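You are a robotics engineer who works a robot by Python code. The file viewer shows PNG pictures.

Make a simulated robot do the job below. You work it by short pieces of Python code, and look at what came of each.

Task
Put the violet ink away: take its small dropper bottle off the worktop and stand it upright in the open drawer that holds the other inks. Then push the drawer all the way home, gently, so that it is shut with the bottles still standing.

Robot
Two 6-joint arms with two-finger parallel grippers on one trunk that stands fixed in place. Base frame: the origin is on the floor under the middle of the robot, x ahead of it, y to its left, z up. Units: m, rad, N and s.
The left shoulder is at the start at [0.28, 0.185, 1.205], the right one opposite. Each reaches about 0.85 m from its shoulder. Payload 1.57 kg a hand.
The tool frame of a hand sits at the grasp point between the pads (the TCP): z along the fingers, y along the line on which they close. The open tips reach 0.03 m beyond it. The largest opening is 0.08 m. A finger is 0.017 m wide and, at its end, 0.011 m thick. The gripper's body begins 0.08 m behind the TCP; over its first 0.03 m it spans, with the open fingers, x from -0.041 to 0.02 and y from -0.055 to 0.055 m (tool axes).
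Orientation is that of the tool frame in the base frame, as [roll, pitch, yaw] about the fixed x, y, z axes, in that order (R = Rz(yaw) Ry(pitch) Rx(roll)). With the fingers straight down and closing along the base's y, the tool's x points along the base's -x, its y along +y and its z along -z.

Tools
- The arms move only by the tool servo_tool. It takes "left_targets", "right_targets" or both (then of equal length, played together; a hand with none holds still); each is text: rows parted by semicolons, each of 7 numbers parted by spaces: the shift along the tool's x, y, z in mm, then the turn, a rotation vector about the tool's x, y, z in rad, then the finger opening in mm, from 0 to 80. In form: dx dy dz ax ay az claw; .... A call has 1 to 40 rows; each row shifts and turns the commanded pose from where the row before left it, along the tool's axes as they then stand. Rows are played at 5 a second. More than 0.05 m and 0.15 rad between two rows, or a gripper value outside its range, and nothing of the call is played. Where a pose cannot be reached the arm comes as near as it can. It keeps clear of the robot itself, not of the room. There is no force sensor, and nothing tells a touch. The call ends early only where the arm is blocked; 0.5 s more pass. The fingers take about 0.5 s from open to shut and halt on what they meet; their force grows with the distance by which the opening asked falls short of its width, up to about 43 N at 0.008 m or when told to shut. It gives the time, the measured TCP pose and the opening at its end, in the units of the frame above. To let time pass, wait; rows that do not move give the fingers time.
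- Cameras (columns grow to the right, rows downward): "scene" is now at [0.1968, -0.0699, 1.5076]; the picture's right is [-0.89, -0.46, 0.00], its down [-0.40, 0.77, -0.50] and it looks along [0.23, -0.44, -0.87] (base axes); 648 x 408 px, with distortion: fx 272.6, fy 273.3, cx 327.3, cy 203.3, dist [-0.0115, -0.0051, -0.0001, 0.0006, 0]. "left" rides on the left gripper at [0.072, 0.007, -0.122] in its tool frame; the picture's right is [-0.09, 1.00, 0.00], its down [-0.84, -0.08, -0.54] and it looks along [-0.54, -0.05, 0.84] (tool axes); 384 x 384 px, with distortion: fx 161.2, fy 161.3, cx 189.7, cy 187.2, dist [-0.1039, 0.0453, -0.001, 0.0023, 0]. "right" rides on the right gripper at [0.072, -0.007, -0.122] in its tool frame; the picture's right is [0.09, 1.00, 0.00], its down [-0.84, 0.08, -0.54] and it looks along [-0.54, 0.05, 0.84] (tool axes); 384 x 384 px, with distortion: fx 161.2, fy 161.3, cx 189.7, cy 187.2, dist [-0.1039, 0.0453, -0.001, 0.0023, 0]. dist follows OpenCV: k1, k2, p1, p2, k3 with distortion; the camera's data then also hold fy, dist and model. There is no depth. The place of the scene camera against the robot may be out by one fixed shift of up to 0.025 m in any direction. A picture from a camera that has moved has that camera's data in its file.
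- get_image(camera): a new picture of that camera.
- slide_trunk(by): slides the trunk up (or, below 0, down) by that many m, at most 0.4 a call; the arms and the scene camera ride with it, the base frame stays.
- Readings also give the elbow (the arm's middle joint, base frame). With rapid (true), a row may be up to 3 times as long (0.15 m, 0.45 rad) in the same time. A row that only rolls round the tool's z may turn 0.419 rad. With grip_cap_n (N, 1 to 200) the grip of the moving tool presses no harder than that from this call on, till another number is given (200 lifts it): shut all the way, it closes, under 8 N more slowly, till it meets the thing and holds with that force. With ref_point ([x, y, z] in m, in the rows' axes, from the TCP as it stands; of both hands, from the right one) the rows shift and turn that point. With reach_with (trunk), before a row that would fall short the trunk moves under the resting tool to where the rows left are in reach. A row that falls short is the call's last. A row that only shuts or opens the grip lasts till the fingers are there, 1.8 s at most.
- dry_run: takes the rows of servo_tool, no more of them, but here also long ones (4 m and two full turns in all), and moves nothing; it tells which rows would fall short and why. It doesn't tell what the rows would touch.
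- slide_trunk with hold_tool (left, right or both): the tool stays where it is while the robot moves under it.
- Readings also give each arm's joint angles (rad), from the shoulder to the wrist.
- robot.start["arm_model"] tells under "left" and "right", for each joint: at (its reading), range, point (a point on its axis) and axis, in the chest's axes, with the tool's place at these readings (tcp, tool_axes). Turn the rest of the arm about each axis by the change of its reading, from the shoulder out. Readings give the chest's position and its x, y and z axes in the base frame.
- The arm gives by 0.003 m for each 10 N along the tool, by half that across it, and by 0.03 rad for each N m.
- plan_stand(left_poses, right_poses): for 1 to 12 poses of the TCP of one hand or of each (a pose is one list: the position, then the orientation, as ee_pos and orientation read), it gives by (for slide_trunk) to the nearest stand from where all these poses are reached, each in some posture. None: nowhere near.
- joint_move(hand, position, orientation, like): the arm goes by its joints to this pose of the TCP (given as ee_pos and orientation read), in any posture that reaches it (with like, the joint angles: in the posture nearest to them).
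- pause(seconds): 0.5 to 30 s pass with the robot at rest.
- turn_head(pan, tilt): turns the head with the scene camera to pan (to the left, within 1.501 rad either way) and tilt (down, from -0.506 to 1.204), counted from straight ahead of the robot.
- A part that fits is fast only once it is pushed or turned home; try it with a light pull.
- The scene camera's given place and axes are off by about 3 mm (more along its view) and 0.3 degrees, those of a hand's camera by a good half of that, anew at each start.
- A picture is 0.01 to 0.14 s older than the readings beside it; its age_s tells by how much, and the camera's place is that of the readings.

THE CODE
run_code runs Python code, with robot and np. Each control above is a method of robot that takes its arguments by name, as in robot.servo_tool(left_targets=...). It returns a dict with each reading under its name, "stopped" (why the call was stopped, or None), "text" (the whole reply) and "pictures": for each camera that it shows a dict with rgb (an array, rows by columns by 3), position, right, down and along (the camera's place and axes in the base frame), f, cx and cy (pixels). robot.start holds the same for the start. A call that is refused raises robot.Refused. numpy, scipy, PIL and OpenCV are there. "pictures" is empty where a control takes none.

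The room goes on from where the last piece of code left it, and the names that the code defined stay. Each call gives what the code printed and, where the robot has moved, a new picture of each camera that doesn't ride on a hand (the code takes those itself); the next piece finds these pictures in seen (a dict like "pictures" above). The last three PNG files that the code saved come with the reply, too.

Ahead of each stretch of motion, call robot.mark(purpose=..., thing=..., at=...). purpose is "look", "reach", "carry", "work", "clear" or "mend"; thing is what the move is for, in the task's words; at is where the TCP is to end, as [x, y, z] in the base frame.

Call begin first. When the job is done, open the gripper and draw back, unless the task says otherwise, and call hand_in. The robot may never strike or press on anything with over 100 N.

Request:
begin()

```text
The code runs in /workdir/runs/start0.
time: 0.0
left_ee_pos: [0.5986, -0.1147, 1.2511]
left_orientation: [-3.141, 0.0, -3.141]
left_grip_width: 0.08
left_joint angles: [-0.756, 0.346, 0.0, 1.435, 0.0, 1.36, 0.756]
left_elbow: [0.3865, 0.0856, 1.503]
right_ee_pos: [0.3861, -0.4142, 1.1509]
right_orientation: [3.14, -0.001, 3.142]
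right_grip_width: 0.08
right_joint angles: [1.138, -0.089, 0.0, 2.353, 0.0, 0.878, -1.14]
right_elbow: [0.2848, -0.1901, 1.532]
trunk travel left (down, up): [-0.8, 0.19]
chest position: [0.2795, -0.0009, 1.2044]
chest axes: [[1.0, 0.0004, -0.0001], [-0.0004, 1.0, 0.0001], [0.0001, -0.0001, 1.0]]
head pan, tilt: [-1.087, 1.049]
at 0 s; pictures: scene
```

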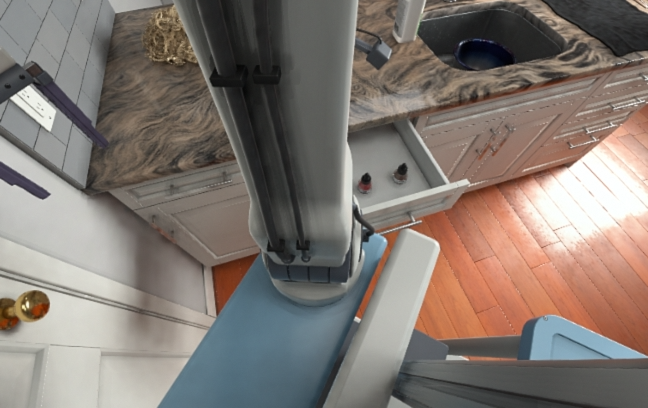

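```python
from PIL import Image
import json
print({k:v for k,v in robot.start.items() if k not in('pictures',)})
def save(p,name,s=3):
    im=Image.fromarray(p['rgb']); im=im.resize((im.width*s,im.height*s),Image.LANCZOS); im.save(name)
P={}
for c in ['scene','left','right']:
    r=robot.get_image(camera=c); P[c]=r['pictures'][c]
    print(c,{k:v for k,v in P[c].items() if k!='rgb'})
    save(P[c],c+'.png',3 if c!='scene' else 3)
```

```text
{'stopped': None, 'text': 'time: 0.0\nleft_ee_pos: [0.5986, -0.1147, 1.2511]\nleft_orientation: [-3.141, 0.0, -3.141]\nleft_grip_width: 0.08\nleft_joint angles: [-0.756, 0.346, 0.0, 1.435, 0.0, 1.36, 0.756]\nleft_elbow: [0.3865, 0.0856, 1.503]\nright_ee_pos: [0.3861, -0.4142, 1.1509]\nright_orientation: [3.14, -0.001, 3.142]\nright_grip_width: 0.08\nright_joint angles: [1.138, -0.089, 0.0, 2.353, 0.0, 0.878, -1.14]\nright_elbow: [0.2848, -0.1901, 1.532]\ntrunk travel left (down, up): [-0.8, 0.19]\nchest position: [0.2795, -0.0009, 1.2044]\nchest axes: [[1.0, 0.0004, -0.0001], [-0.0004, 1.0, 0.0001], [0.0001, -0.0001, 1.0]]\nhead pan, tilt: [-1.087, 1.049]', 'time': 0.0, 'left_ee_pos': [0.5986, -0.1147, 1.2511], 'left_orientation': [-3.141, 0.0, -3.141], 'left_grip_width': 0.08, 'left_joint angles': [-0.756, 0.346, 0.0, 1.435, 0.0, 1.36, 0.756], 'left_elbow': [0.3865, 0.0856, 1.503], 'right_ee_pos': [0.3861, -0.4142, 1.1509], 'right_orientation': [3.14, -0.001, 3.142], 'right_grip_width': 0.08, 'right_joint angles': [1.138, -0.089, 0.0, 2.353, 0.0, 0.878, -1.14], 'right_elbow': [0.2848, -0.1901, 1.532], 'trunk travel left (down, up)': [-0.8, 0.19], 'chest position': [0.2795, -0.0009, 1.2044], 'chest axes': [[1.0, 0.0004, -0.0001], [-0.0004, 1.0, 0.0001], [0.0001, -0.0001, 1.0]], 'head pan, tilt': [-1.087, 1.049], 'arm_model': {'left':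 {'at': [-0.75608, 0.34645, 0.0, 1.43501, -0.00017, 1.36031, 0.75643], 'range': [[-1.95477, 1.95477], [-0.31416, 2.70526], [0.0, 0.0], [0.03491, 2.56563], [-2.86234, 2.86234], [-2.00713, 2.00713], [-3.00197, 3.00197]], 'point': [[-0.0001, 0.1851, -0.0999], [-0.0001, 0.1851, 0.0001], [0.0243, 0.1621, 0.0928], [0.1053, 0.0856, 0.2971], [0.1771, 0.018, 0.3124], [0.318, -0.115, 0.271], [0.3181, -0.115, 0.201]], 'axis': [[-0.0001, 0.0001, 1.0], [0.6861, 0.7275, 0.0], [0.0, 0.0, 0.0], [0.6861, 0.7275, 0.0], [-0.7114, 0.671, 0.2089], [0.6862, 0.7275, 0.0001], [-0.0001, -0.0001, 1.0]], 'slides': [False, False, False, False, False, False, False], 'tcp': [0.3181, -0.115, 0.046], 'tool_axes': [[-1.0, -0.0003, -0.0001], [-0.0003, 1.0, 0.0001], [0.0001, 0.0001, -1.0]]}, 'right': {'at': [1.13848, -0.08831, 0.0, 2.35201, 0.0, 0.87773, -1.13883], 'range': [[-1.95477, 1.95477], [-0.31416, 2.70526], [0.0, 0.0], [0.03491, 2.56563], [-2.86234, 2.86234], [-2.00713, 2.00713], [-3.00197, 3.00197]], 'point': [[-0.0001, -0.1849, -0.0999], [-0.0001, -0.1849, 0.0001], [-0.0037, -0.177, 0.0983], [0.0026, -0.1907, 0.3306], [0.0421, -0.2765, 0.2983], [0.106, -0.4149, 0.1717], [0.106, -0.4149, 0.1017]], 'axis': [[0.0001, -0.0001, -1.0], [0.908, 0.419, 0.0], [0.0, 0.0, 0.0], [0.908, 0.419, 0.0], [0.3224, -0.6986, -0.6388], [0.908, 0.419, 0.0], [0.0, -0.0001, -1.0]], 'slides': [False, False, False, False, False, False, False], 'tcp': [0.106, -0.4149, -0.0533], 'tool_axes': [[-1.0, -0.0005, 0.0], [-0.0005, 1.0, -0.0001], [0.0, -0.0001, -1.0]]}}}
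scene {'position': array([ 0.1968, -0.0699,  1.5076]), 'right': array([-0.8855, -0.4647,  0.    ]), 'down': array([-0.403 ,  0.7679, -0.498 ]), 'along': array([ 0.2314, -0.441 , -0.8672]), 'f': 272.6, 'cx': 327.3, 'cy': 203.3, 'fy': 273.3, 'dist': array([-0.0115, -0.0051, -0.0001,  0.0006,  0.    ]), 'model': 'radial', 'age_s': 0.016}
left {'position': array([ 0.5288, -0.1081,  1.3727]), 'right': array([0.0918, 0.9958, 0.0026]), 'down': array([ 0.8365, -0.0785,  0.5422]), 'along': array([ 0.5402, -0.0477, -0.8402]), 'f': 161.2, 'cx': 189.7, 'cy': 187.2, 'fy': 161.3, 'dist': array([-0.1039,  0.0453, -0.001 ,  0.0023,  0.    ]), 'model': 'radial', 'age_s': 0.049}
right {'position': array([ 0.3142, -0.4239,  1.2745]), 'right': array([-0.094 ,  0.9956,  0.0013]), 'down': array([0.8361, 0.0782, 0.5429]), 'along': array([ 0.5404,  0.0521, -0.8398]), 'f': 161.2, 'cx': 189.7, 'cy': 187.2, 'fy': 161.3, 'dist': array([-0.1039,  0.0453, -0.001 ,  0.0023,  0.    ]), 'model': 'radial', 'age_s': 0.041}
at 0 s; pictures: scene.png, left.png, right.png
```

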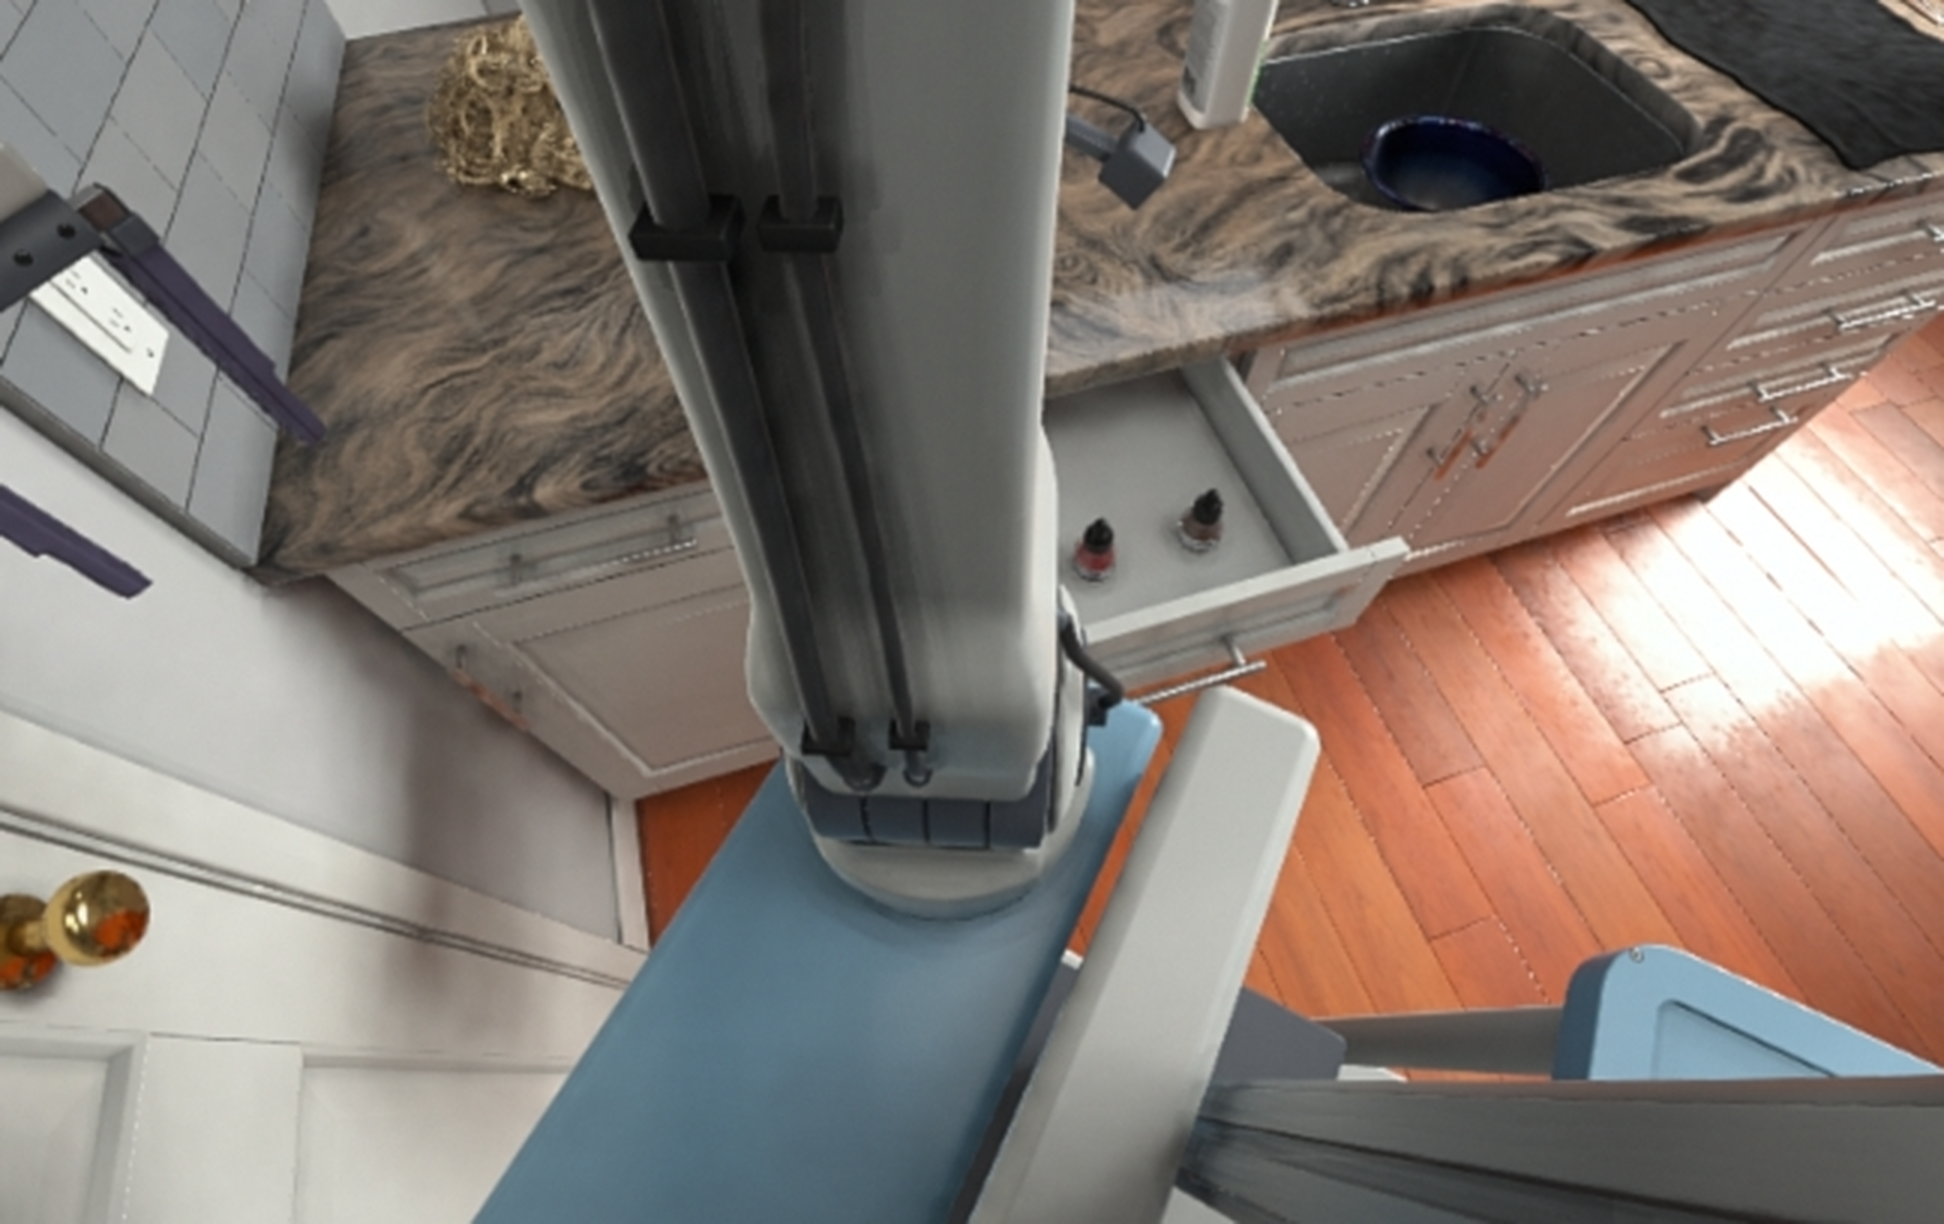

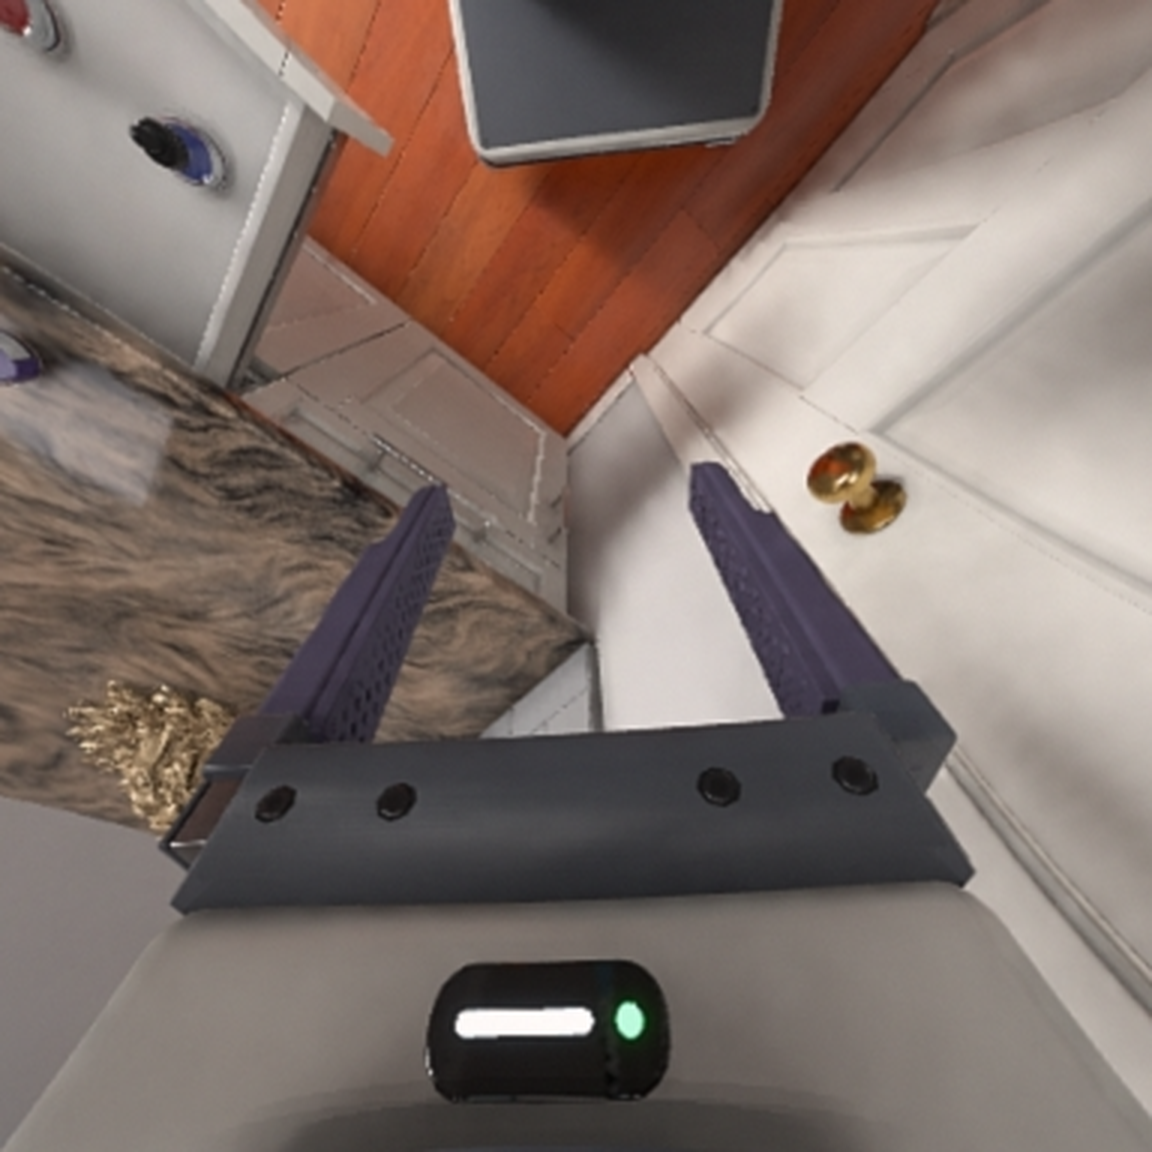

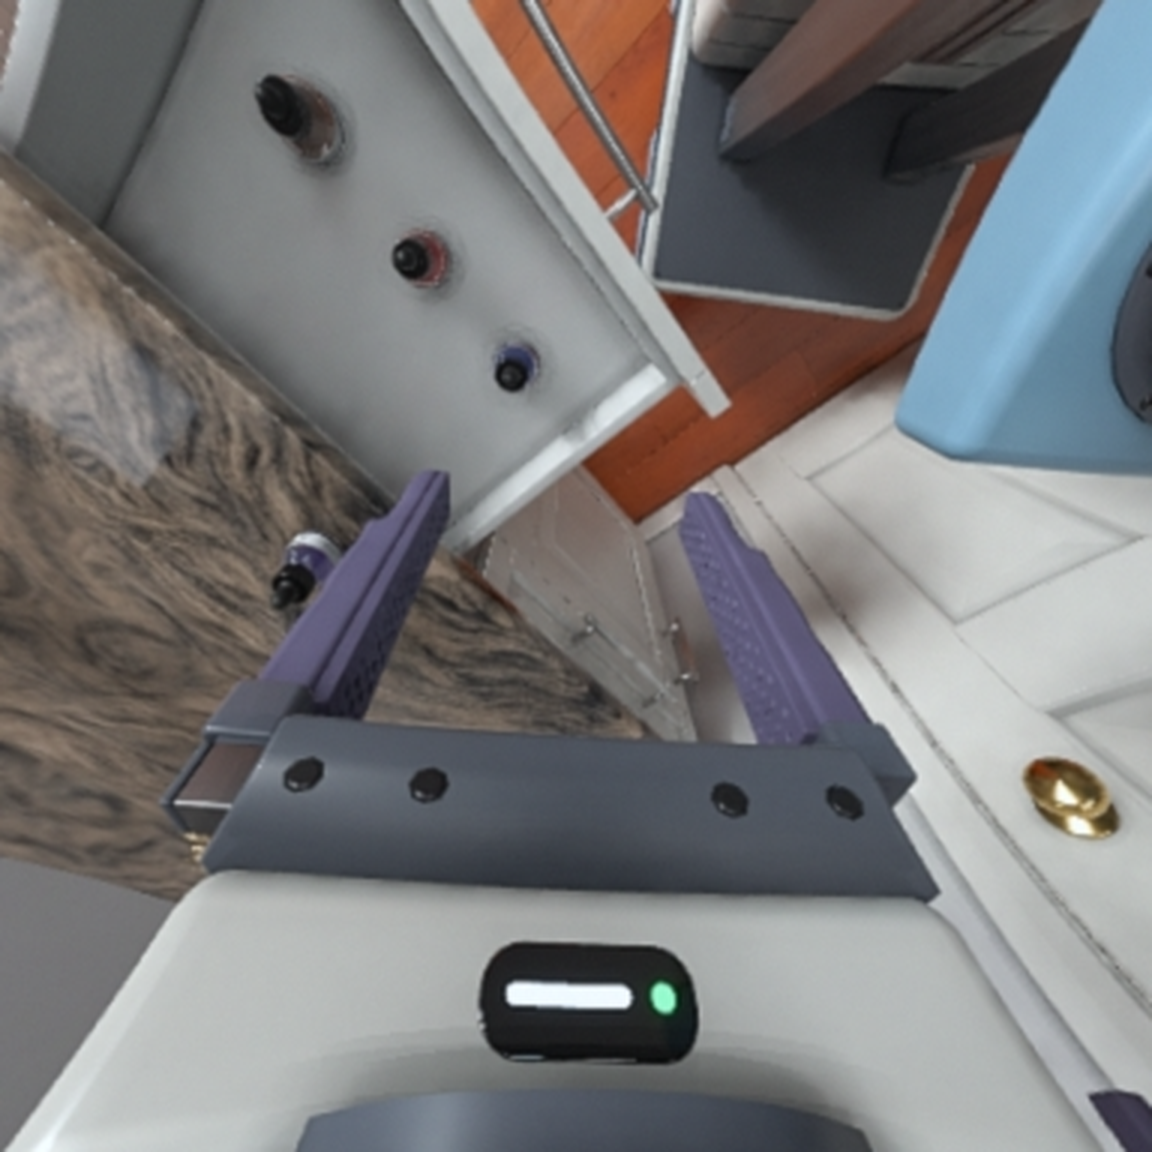

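```python
import cv2
from scipy.spatial.transform import Rotation as Rot
def ray(p,u,v,s=3):
    u=(u+0.5)/s-0.5; v=(v+0.5)/s-0.5
    K=np.array([[p['f'],0,p['cx']],[0,p['fy'],p['cy']],[0,0,1.]])
    x,y=cv2.undistortPointsIter(np.array([[[u,v]]],float),K,np.array(p['dist'],float),None,None,(3,100,1e-10))[0,0]
    d=x*np.array(p['right'])+y*np.array(p['down'])+np.array(p['along'])
    return np.array(p['position']),d/np.linalg.norm(d)
def proj(p,X,s=3):
    X=np.atleast_2d(np.array(X,float))-p['position']
    Xc=np.stack([X@p['right'],X@p['down'],X@p['along']],1)
    K=np.array([[p['f'],0,p['cx']],[0,p['fy'],p['cy']],[0,0,1.]])
    uv=cv2.projectPoints(Xc,np.zeros(3),np.zeros(3),K,np.array(p['dist'],float))[0][:,0]
    return (uv+0.5)*s-0.5
def tri(*rays):
    A=np.zeros((3,3));b=np.zeros(3)
    for o,d in rays:
        M=np.eye(3)-np.outer(d,d);A+=M;b+=M@o
    X=np.linalg.solve(A,b)
    return X.round(4),[round(float(np.linalg.norm(np.cross(X-o,d))),4) for o,d in rays]
def onz(r,z):
    o,d=r; return (o+d*(z-o[2])/d[2]).round(4)
S,L,R=P['scene'],P['left'],P['right']
print('red tip',tri(ray(S,1101,520),ray(R,408,258)))
print('brown tip',tri(ray(S,1213,492),ray(R,266,90)))
print('blue tip',tri(ray(L,136,131),ray(R,510,376)))
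print('front corner',tri(ray(L,388,135),ray(R,729,401)))
print('front corner2',tri(ray(L,388,153),ray(R,714,417)))
print('side-wall/counter',tri(ray(L,195,370),ray(R,445,535)))
print('knob',tri(ray(L,842,474),ray(R,1063,792),ray(S,100,917)))
def crop(p,name,box,s=10):
    im=Image.fromarray(p['rgb']).crop(box); im.resize((im.width*s,im.height*s),Image.BICUBIC).save(name)
crop(R,'a.png',(60,140,160,240))
crop(R,'b.png',(70,0,250,150),6)
crop(S,'c.png',(340,100,480,240),8)
```

```text
red tip (array([ 0.3196, -0.549 ,  0.8501]), [0.0031, 0.0031])
brown tip (array([ 0.2324, -0.6395,  0.8427]), [0.0022, 0.0022])
blue tip (array([ 0.4035, -0.465 ,  0.8489]), [0.002, 0.002])
front corner (array([ 0.4137, -0.2631,  0.8168]), [0.001, 0.001])
front corner2 (array([ 0.4282, -0.2702,  0.8128]), [0.0047, 0.0047])
side-wall/counter (array([ 0.5843, -0.5356,  0.8229]), [0.0024, 0.0024])
knob (array([0.6961, 0.1   , 1.0156]), [0.0022, 0.0067, 0.0056])
at 0 s; pictures: a.png, b.png, c.png
```

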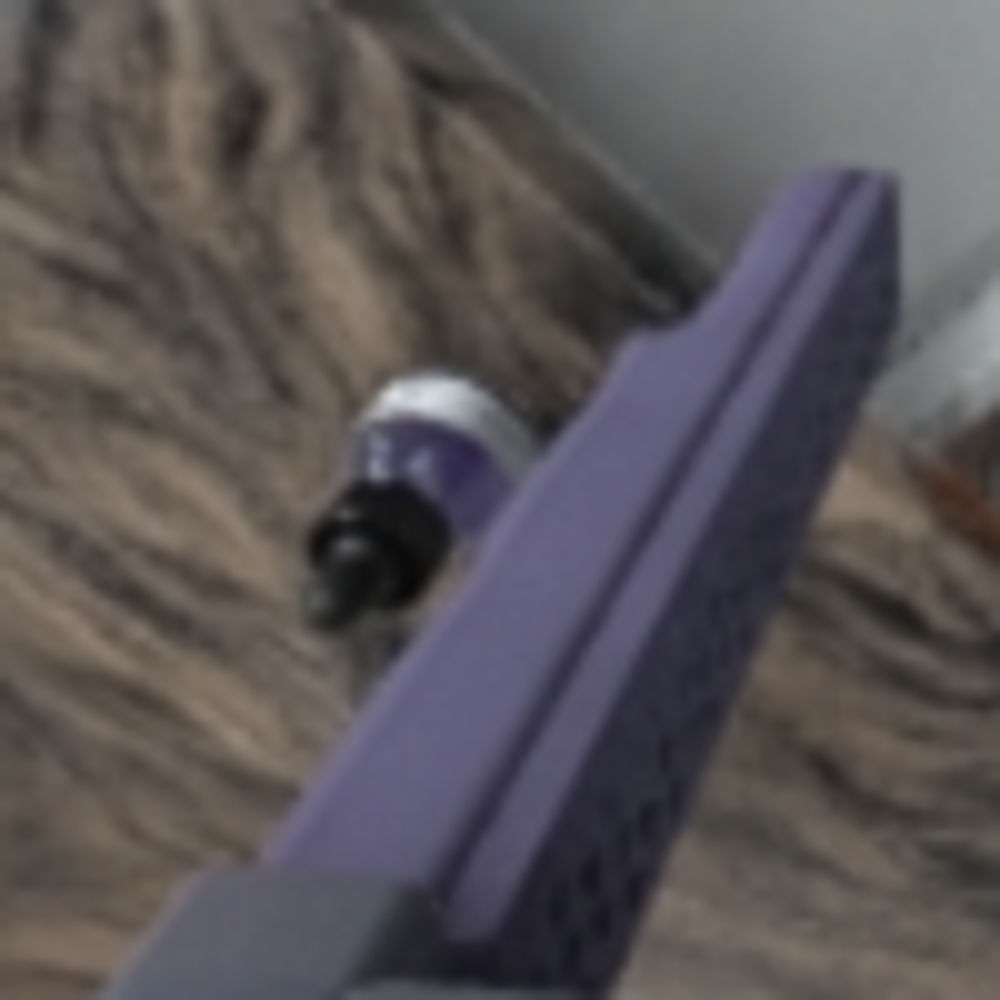

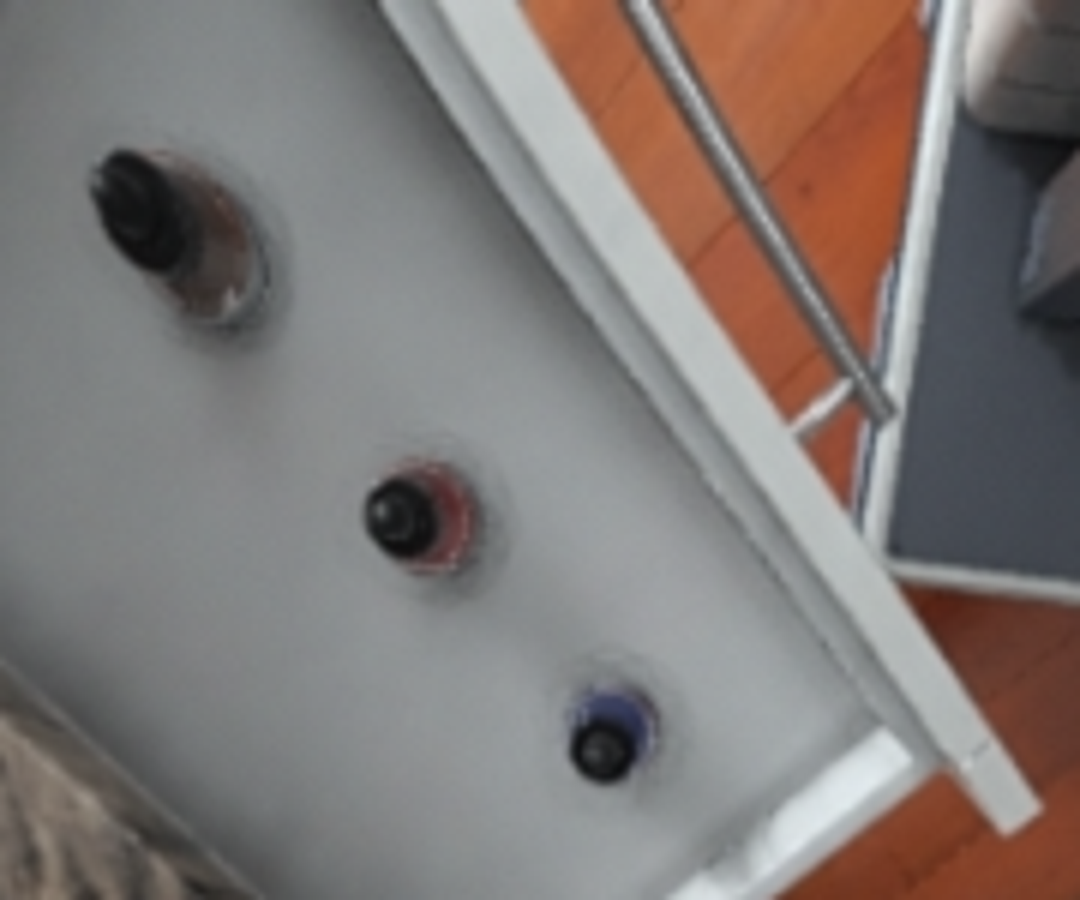

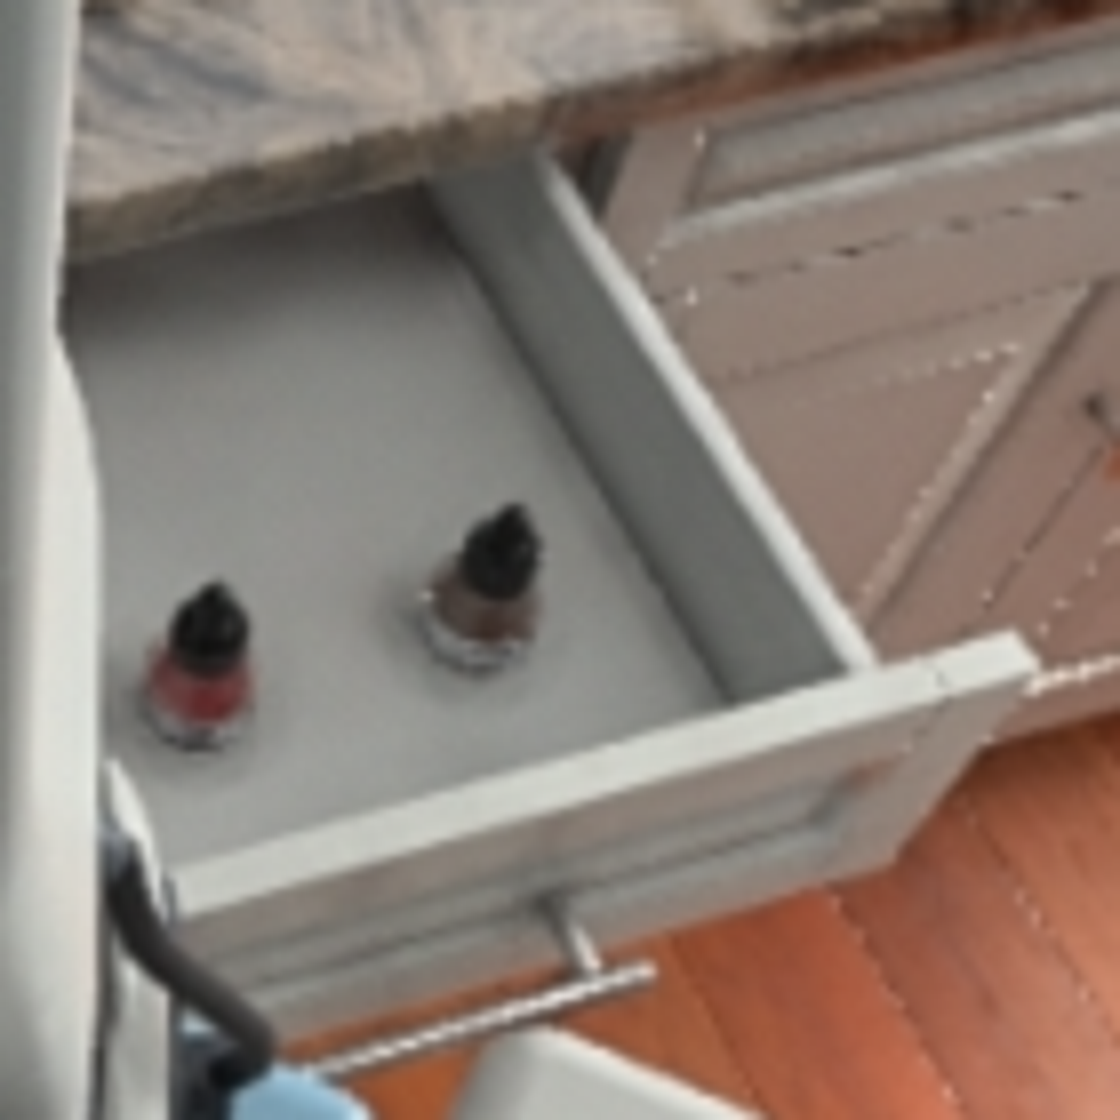

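```python
crop(L,'a.png',(0,0,150,150),8)
crop(R,'b.png',(130,80,260,210),9)
```

```text
at 0 s; pictures: a.png, b.png
```

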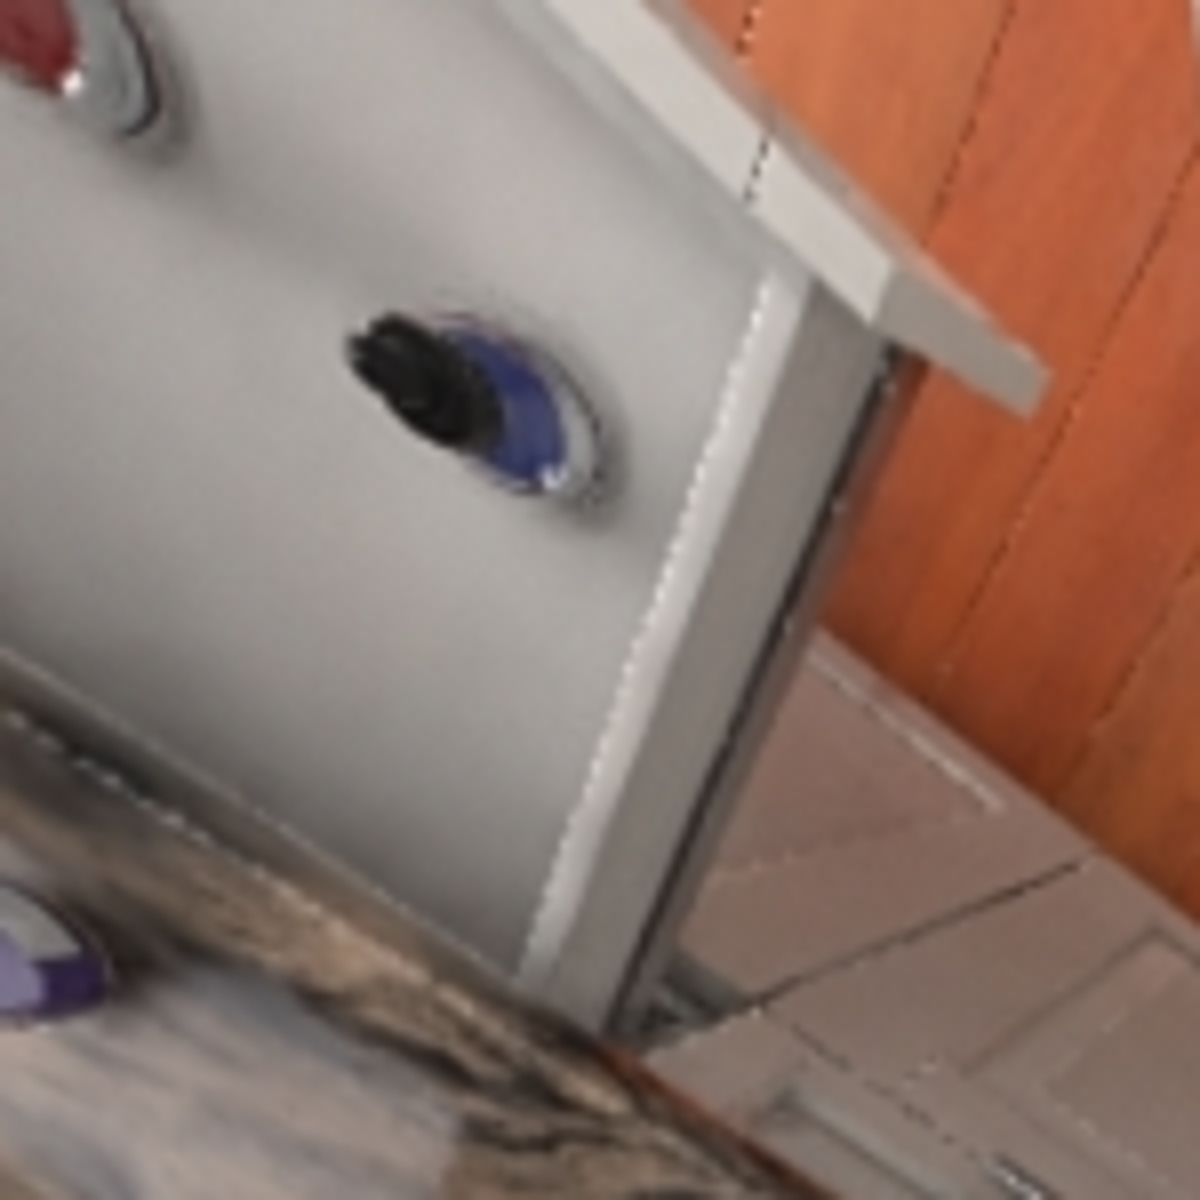

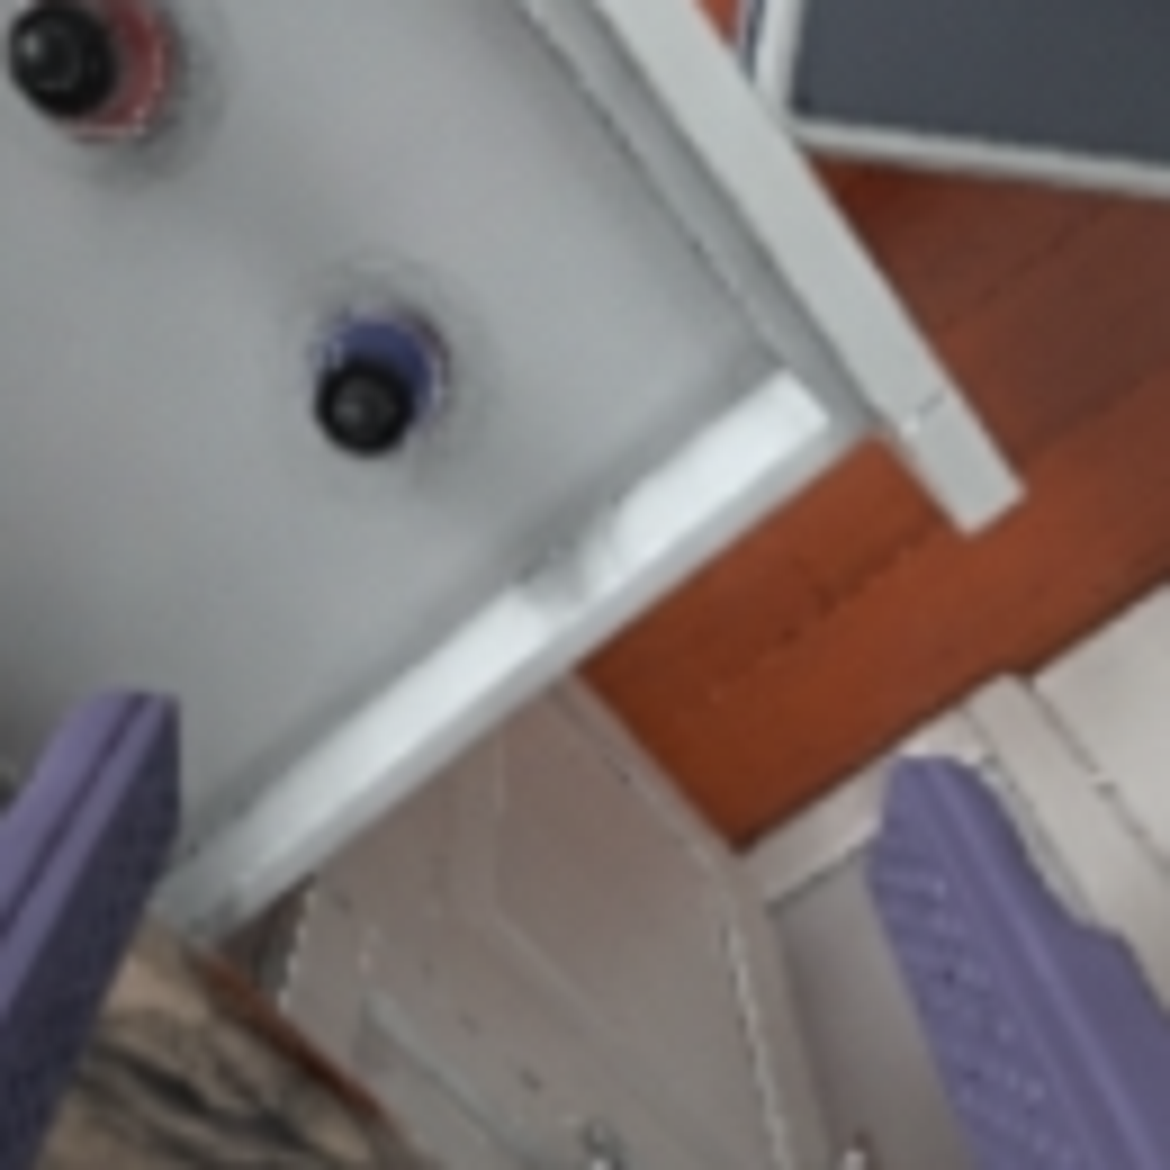

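```python
def rc(p,box,s,u,v):
    return ray(p,u+box[0]*s,v+box[1]*s,s)
Lr=lambda u,v: rc(L,(0,0),8,u,v)
Rr=lambda u,v: rc(R,(130,80),9,u,v)
Sr=lambda u,v: rc(S,(340,100),8,u,v)
Rb=lambda u,v: rc(R,(70,0),6,u,v)
Ra=lambda u,v: rc(R,(60,140),10,u,v)
print('outer top',tri(Lr(896,262),Rr(1025,492)))
print('inner top',tri(Lr(872,325),Rr(970,535)))
print('seam out',tri(Lr(768,137),Rr(945,393)))
print('seam in',tri(Lr(748,203),Rr(895,432)))
print('blue tip',tri(Lr(356,347),Rr(358,410)))
print('blue base',tri(Lr(530,410),Rr(384,365)))
print('red base',tri(Sr(198,700),Rb(428,516)))
print('brown base',tri(Sr(475,622),Rb(210,262)))
print('red tip',tri(Sr(215,585),Rb(385,514)))
print('brown tip',tri(Sr(514,508),Rb(102,182)))
print('cab floor corner',tri(ray(L,567,437),ray(R,637,523),ray(S,637,800)))
print('violet base',tri(Lr(15,950),Ra(455,455)))
for z in (0.86,0.87,0.88):
    print(z,'front top',onz(Rr(1025,492),z),onz(Rb(518,0),z),onz(Sr(1042,668),z),onz(Sr(180,915),z))
for z in (0.90,0.92,0.93):
    print(z,'edge',onz(Lr(0,690),z),onz(Lr(600,1040),z),onz(ray(L,590,640),z),onz(ray(R,0,180),z),onz(ray(R,380,515),z),onz(Sr(70,215),z),onz(Sr(900,15),z),onz(ray(S,270,565),z))
```

```text
outer top (array([ 0.4021, -0.2812,  0.8765]), [0.0016, 0.0016])
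inner top (array([ 0.4148, -0.2934,  0.8772]), [0.0021, 0.0021])
seam out (array([ 0.3778, -0.3082,  0.8757]), [0.003, 0.003])
seam in (array([ 0.389 , -0.3195,  0.8765]), [0.003, 0.003])
blue tip (array([ 0.4033, -0.4656,  0.8508]), [0.0021, 0.0021])
blue base (array([ 0.4036, -0.4648,  0.7781]), [0.0024, 0.0024])
red base (array([ 0.3204, -0.5611,  0.7575]), [0.0028, 0.0028])
brown base (array([ 0.2342, -0.65  ,  0.7562]), [0.0043, 0.0043])
red tip (array([ 0.3205, -0.5548,  0.844 ]), [0.0017, 0.0017])
brown tip (array([ 0.2334, -0.6437,  0.8407]), [0.0016, 0.0016])
cab floor corner (array([ 0.9706, -0.1624,  0.0199]), [0.0078, 0.0047, 0.0083])
violet base (array([ 0.5518, -0.6235,  0.924 ]), [0.0023, 0.0023])
0.86 front top [ 0.4071 -0.2762  0.86  ] [ 0.187  -0.4975  0.86  ] [ 0.0386 -0.6484  0.86  ] [ 0.2719 -0.4135  0.86  ]
0.87 front top [ 0.4048 -0.2798  0.87  ] [ 0.1901 -0.4957  0.87  ] [ 0.041  -0.6394  0.87  ] [ 0.2707 -0.4082  0.87  ]
0.88 front top [ 0.4026 -0.2833  0.88  ] [ 0.1931 -0.494   0.88  ] [ 0.0435 -0.6305  0.88  ] [ 0.2696 -0.4029  0.88  ]
0.9 edge [ 0.4828 -0.5902  0.9   ] [ 0.599  -0.4566  0.9   ] [ 0.9545 -0.1202  0.9   ] [ 0.3085 -0.7797  0.9   ] [ 0.5212 -0.5724  0.9   ] [ 0.4279 -0.649   0.9   ] [ 0.1749 -0.9104  0.9   ] [ 0.9477 -0.1233  0.9   ]
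0.92 edge [ 0.4848 -0.5698  0.92  ] [ 0.596  -0.4419  0.92  ] [ 0.9365 -0.1197  0.92  ] [ 0.3088 -0.7607  0.92  ] [ 0.5101 -0.5644  0.92  ] [ 0.4203 -0.63    0.92  ] [ 0.1756 -0.8827  0.92  ] [ 0.923  -0.1216  0.92  ]
0.93 edge [ 0.4857 -0.5596  0.93  ] [ 0.5946 -0.4345  0.93  ] [ 0.9275 -0.1194  0.93  ] [ 0.3089 -0.7512  0.93  ] [ 0.5046 -0.5605  0.93  ] [ 0.4165 -0.6204  0.93  ] [ 0.176  -0.8689  0.93  ] [ 0.9107 -0.1207  0.93  ]
at 0 s; pictures: none, as the robot has not moved
```

```python
tv=np.array([0.702,0.712,0]);tv/=np.linalg.norm(tv); nv=np.array([tv[1],-tv[0],0]); Z=np.array([0,0,1.])
def ntz(X): X=np.array(X); return np.array([X@nv,X@tv,X[2]]).round(4)
def xyz(n,t,z): return n*nv+t*tv+z*Z
Rg=Rot.from_matrix(np.stack([-tv,-nv,-Z],1))
state=robot.start
def cur(st=None):
    st=st or state
    return np.array(st['right_ee_pos']),Rot.from_euler('xyz',st['right_orientation'])
def rows(poses,start=None):
    p,Rr_=start or cur(); out=[]
    for q,Rq,g in poses:
        d=Rr_.inv().apply(np.array(q)-p)*1000; a=(Rr_.inv()*Rq).as_rotvec()
        out.append(' '.join(f'{x:.3f}' for x in d)+' '+' '.join(f'{x:.5f}' for x in a)+f' {g:.1f}')
        p,Rr_=np.array(q),Rq
    return '; '.join(out)
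def ease(s): return 0.5-0.5*np.cos(np.pi*s)
def line(p0,R0,p1,R1,N,g0,g1=None):
    g1=g0 if g1 is None else g1
    rv=(R0.inv()*R1).as_rotvec()
    return [(p0+(np.array(p1)-p0)*ease(i/N),R0*Rot.from_rotvec(rv*ease(i/N)),g0+(g1-g0)*ease(i/N)) for i in range(1,N+1)]
def go(poses,**kw):
    global state
    state=robot.servo_tool(right_targets=rows(poses),**kw)
    print(state['text']); print('stopped',state['stopped'],'ntz',ntz(state['right_ee_pos']),'err',(np.array(state['right_ee_pos'])-poses[-1][0]).round(4))
p0,R0=cur()
pre=np.array([0.552,-0.6235,1.06])
path=line(p0,R0,pre,Rg,10,80)
chk=path+[(np.array([0.552,-0.6235,0.95]),Rg,80),(pre,Rg,80),(xyz(0.62,-0.108,1.02),Rg,80),(xyz(0.62,-0.108,0.79),Rg,80)]
d=robot.dry_run(right_targets=rows(chk)); print(d['text'])
```

```text
every row is in reach
at 0 s; pictures: scene
```

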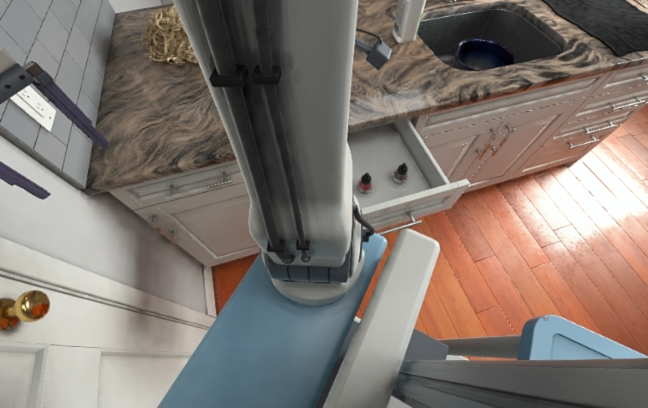

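```python
robot.mark(purpose='reach',thing='violet ink bottle',at=pre.tolist())
go(path)
R2=robot.get_image(camera='right')['pictures']['right']; save(R2,'right.png')
S2=robot.get_image(camera='scene')['pictures']['scene']; save(S2,'scene.png')
```

```text
time: 2.5
left_ee_pos: [0.5987, -0.1148, 1.251]
left_orientation: [-3.141, 0.0, -3.141]
left_grip_width: 0.08
left_joint angles: [-0.756, 0.346, 0.0, 1.436, 0.0, 1.36, 0.756]
left_elbow: [0.3865, 0.0856, 1.503]
right_ee_pos: [0.5514, -0.6224, 1.0612]
right_orientation: [-3.14, 0.0, -2.348]
right_grip_width: 0.08
right_joint angles: [1.016, 0.764, 0.0, 1.393, 0.0, 0.984, -1.808]
right_elbow: [0.4133, -0.4008, 1.4206]
right joints allow a turn about the tool's z of: [4.712, -1.222]
trunk travel left (down, up): [-0.8, 0.19]
chest position: [0.2795, -0.001, 1.2044]
chest axes: [[1.0, 0.0, -0.0001], [0.0, 1.0, 0.0001], [0.0001, -0.0001, 1.0]]
head pan, tilt: [-1.087, 1.049]
stopped None ntz [ 0.8296 -0.0561  1.0612] err [-0.0006  0.0011  0.0012]
at 2 s; pictures: scene, right.png, scene.png
```

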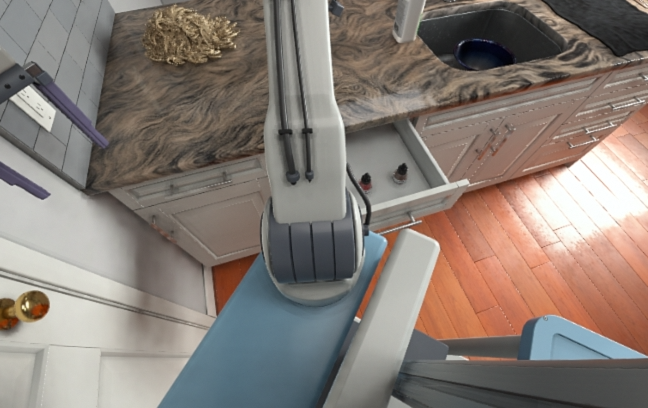

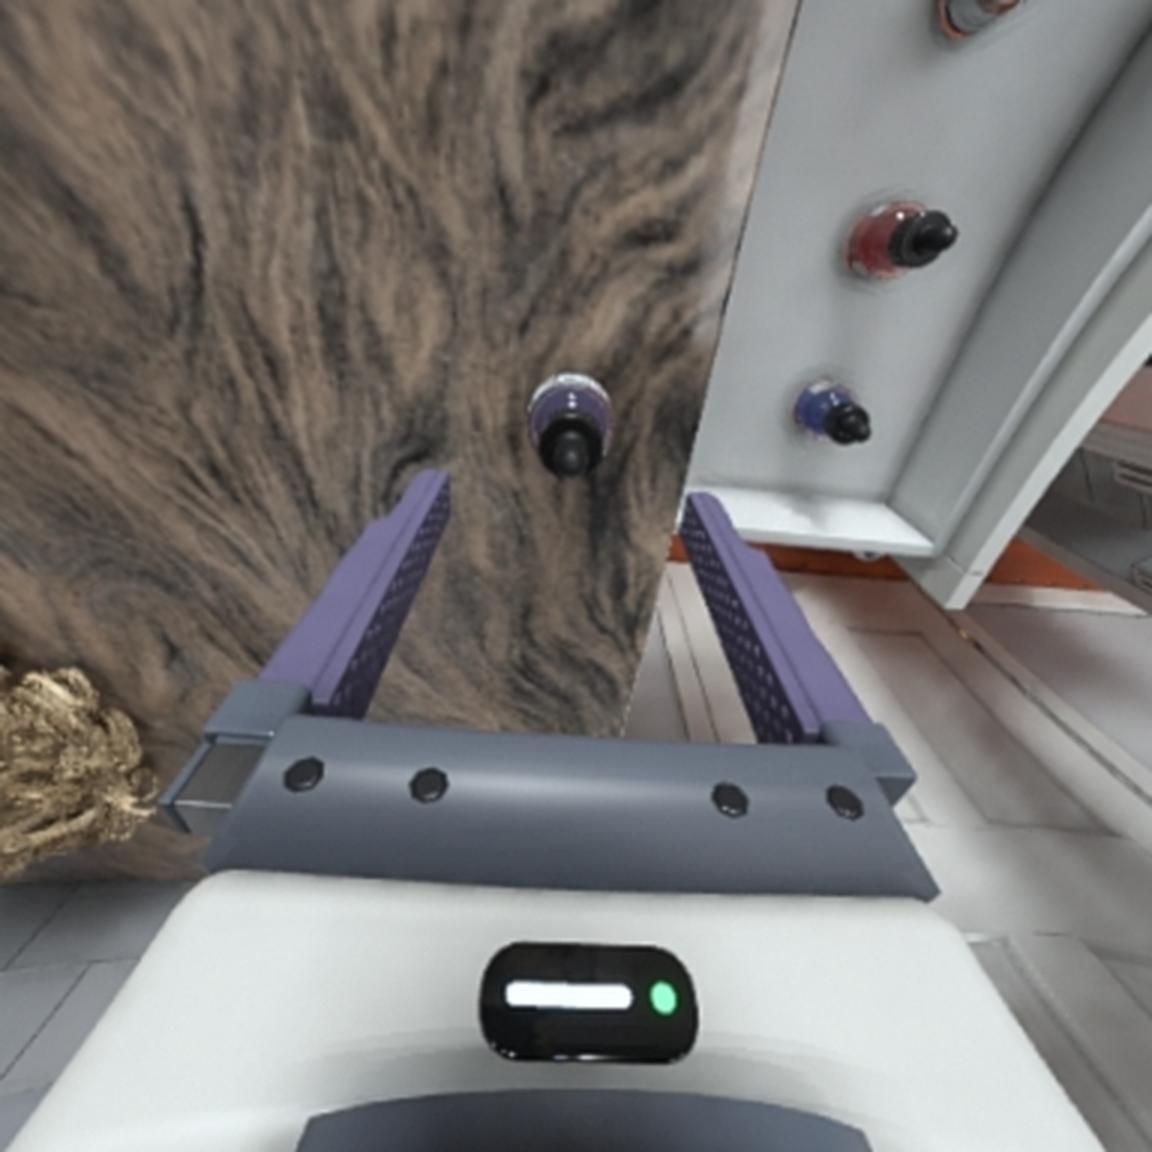

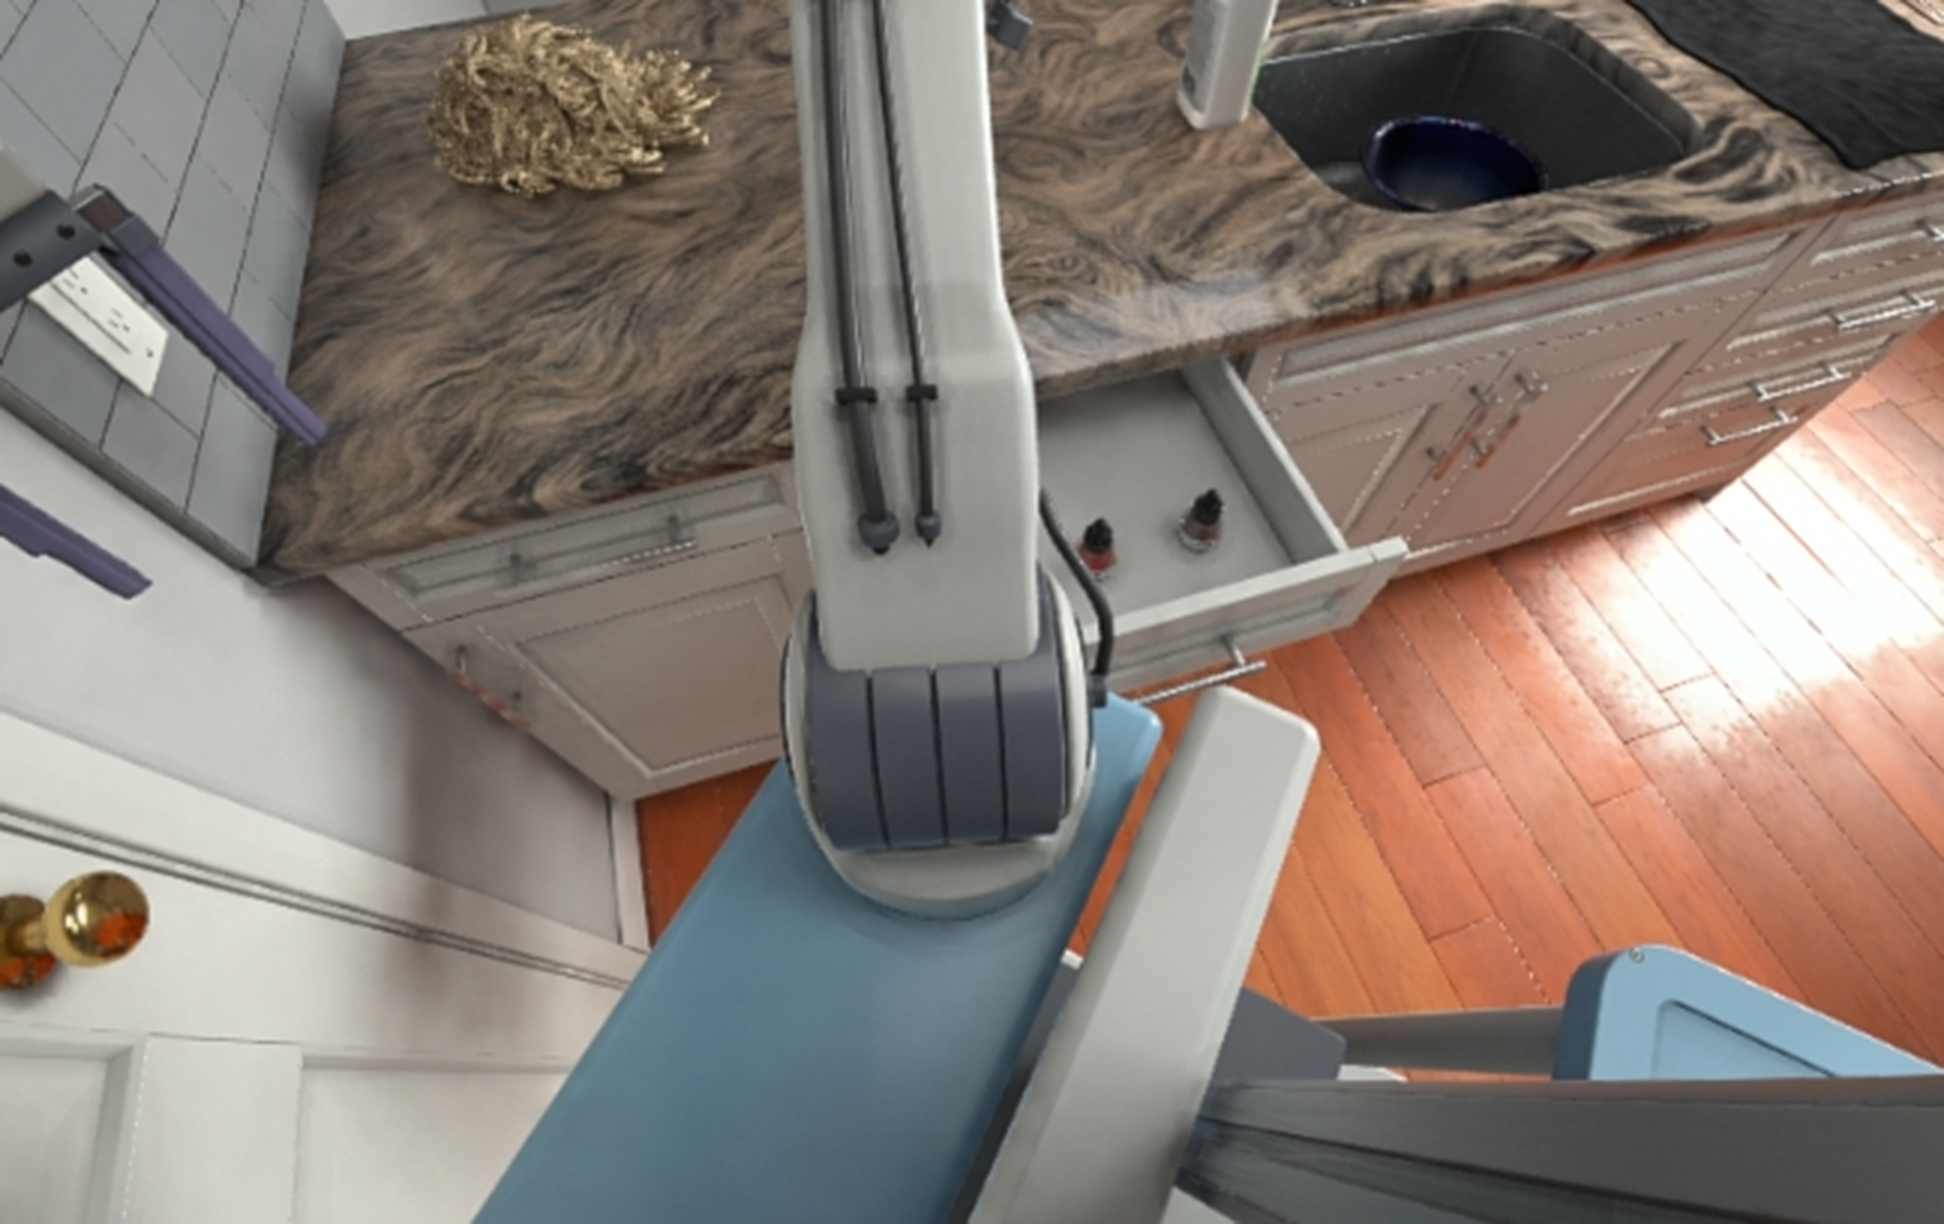

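```python
crop(R2,'a.png',(160,110,220,170),16)
crop(R2,'b.png',(240,40,350,220),6)
crop(R,'c.png',(80,165,130,215),18)
```

```text
at 2 s; pictures: a.png, b.png, c.png
```

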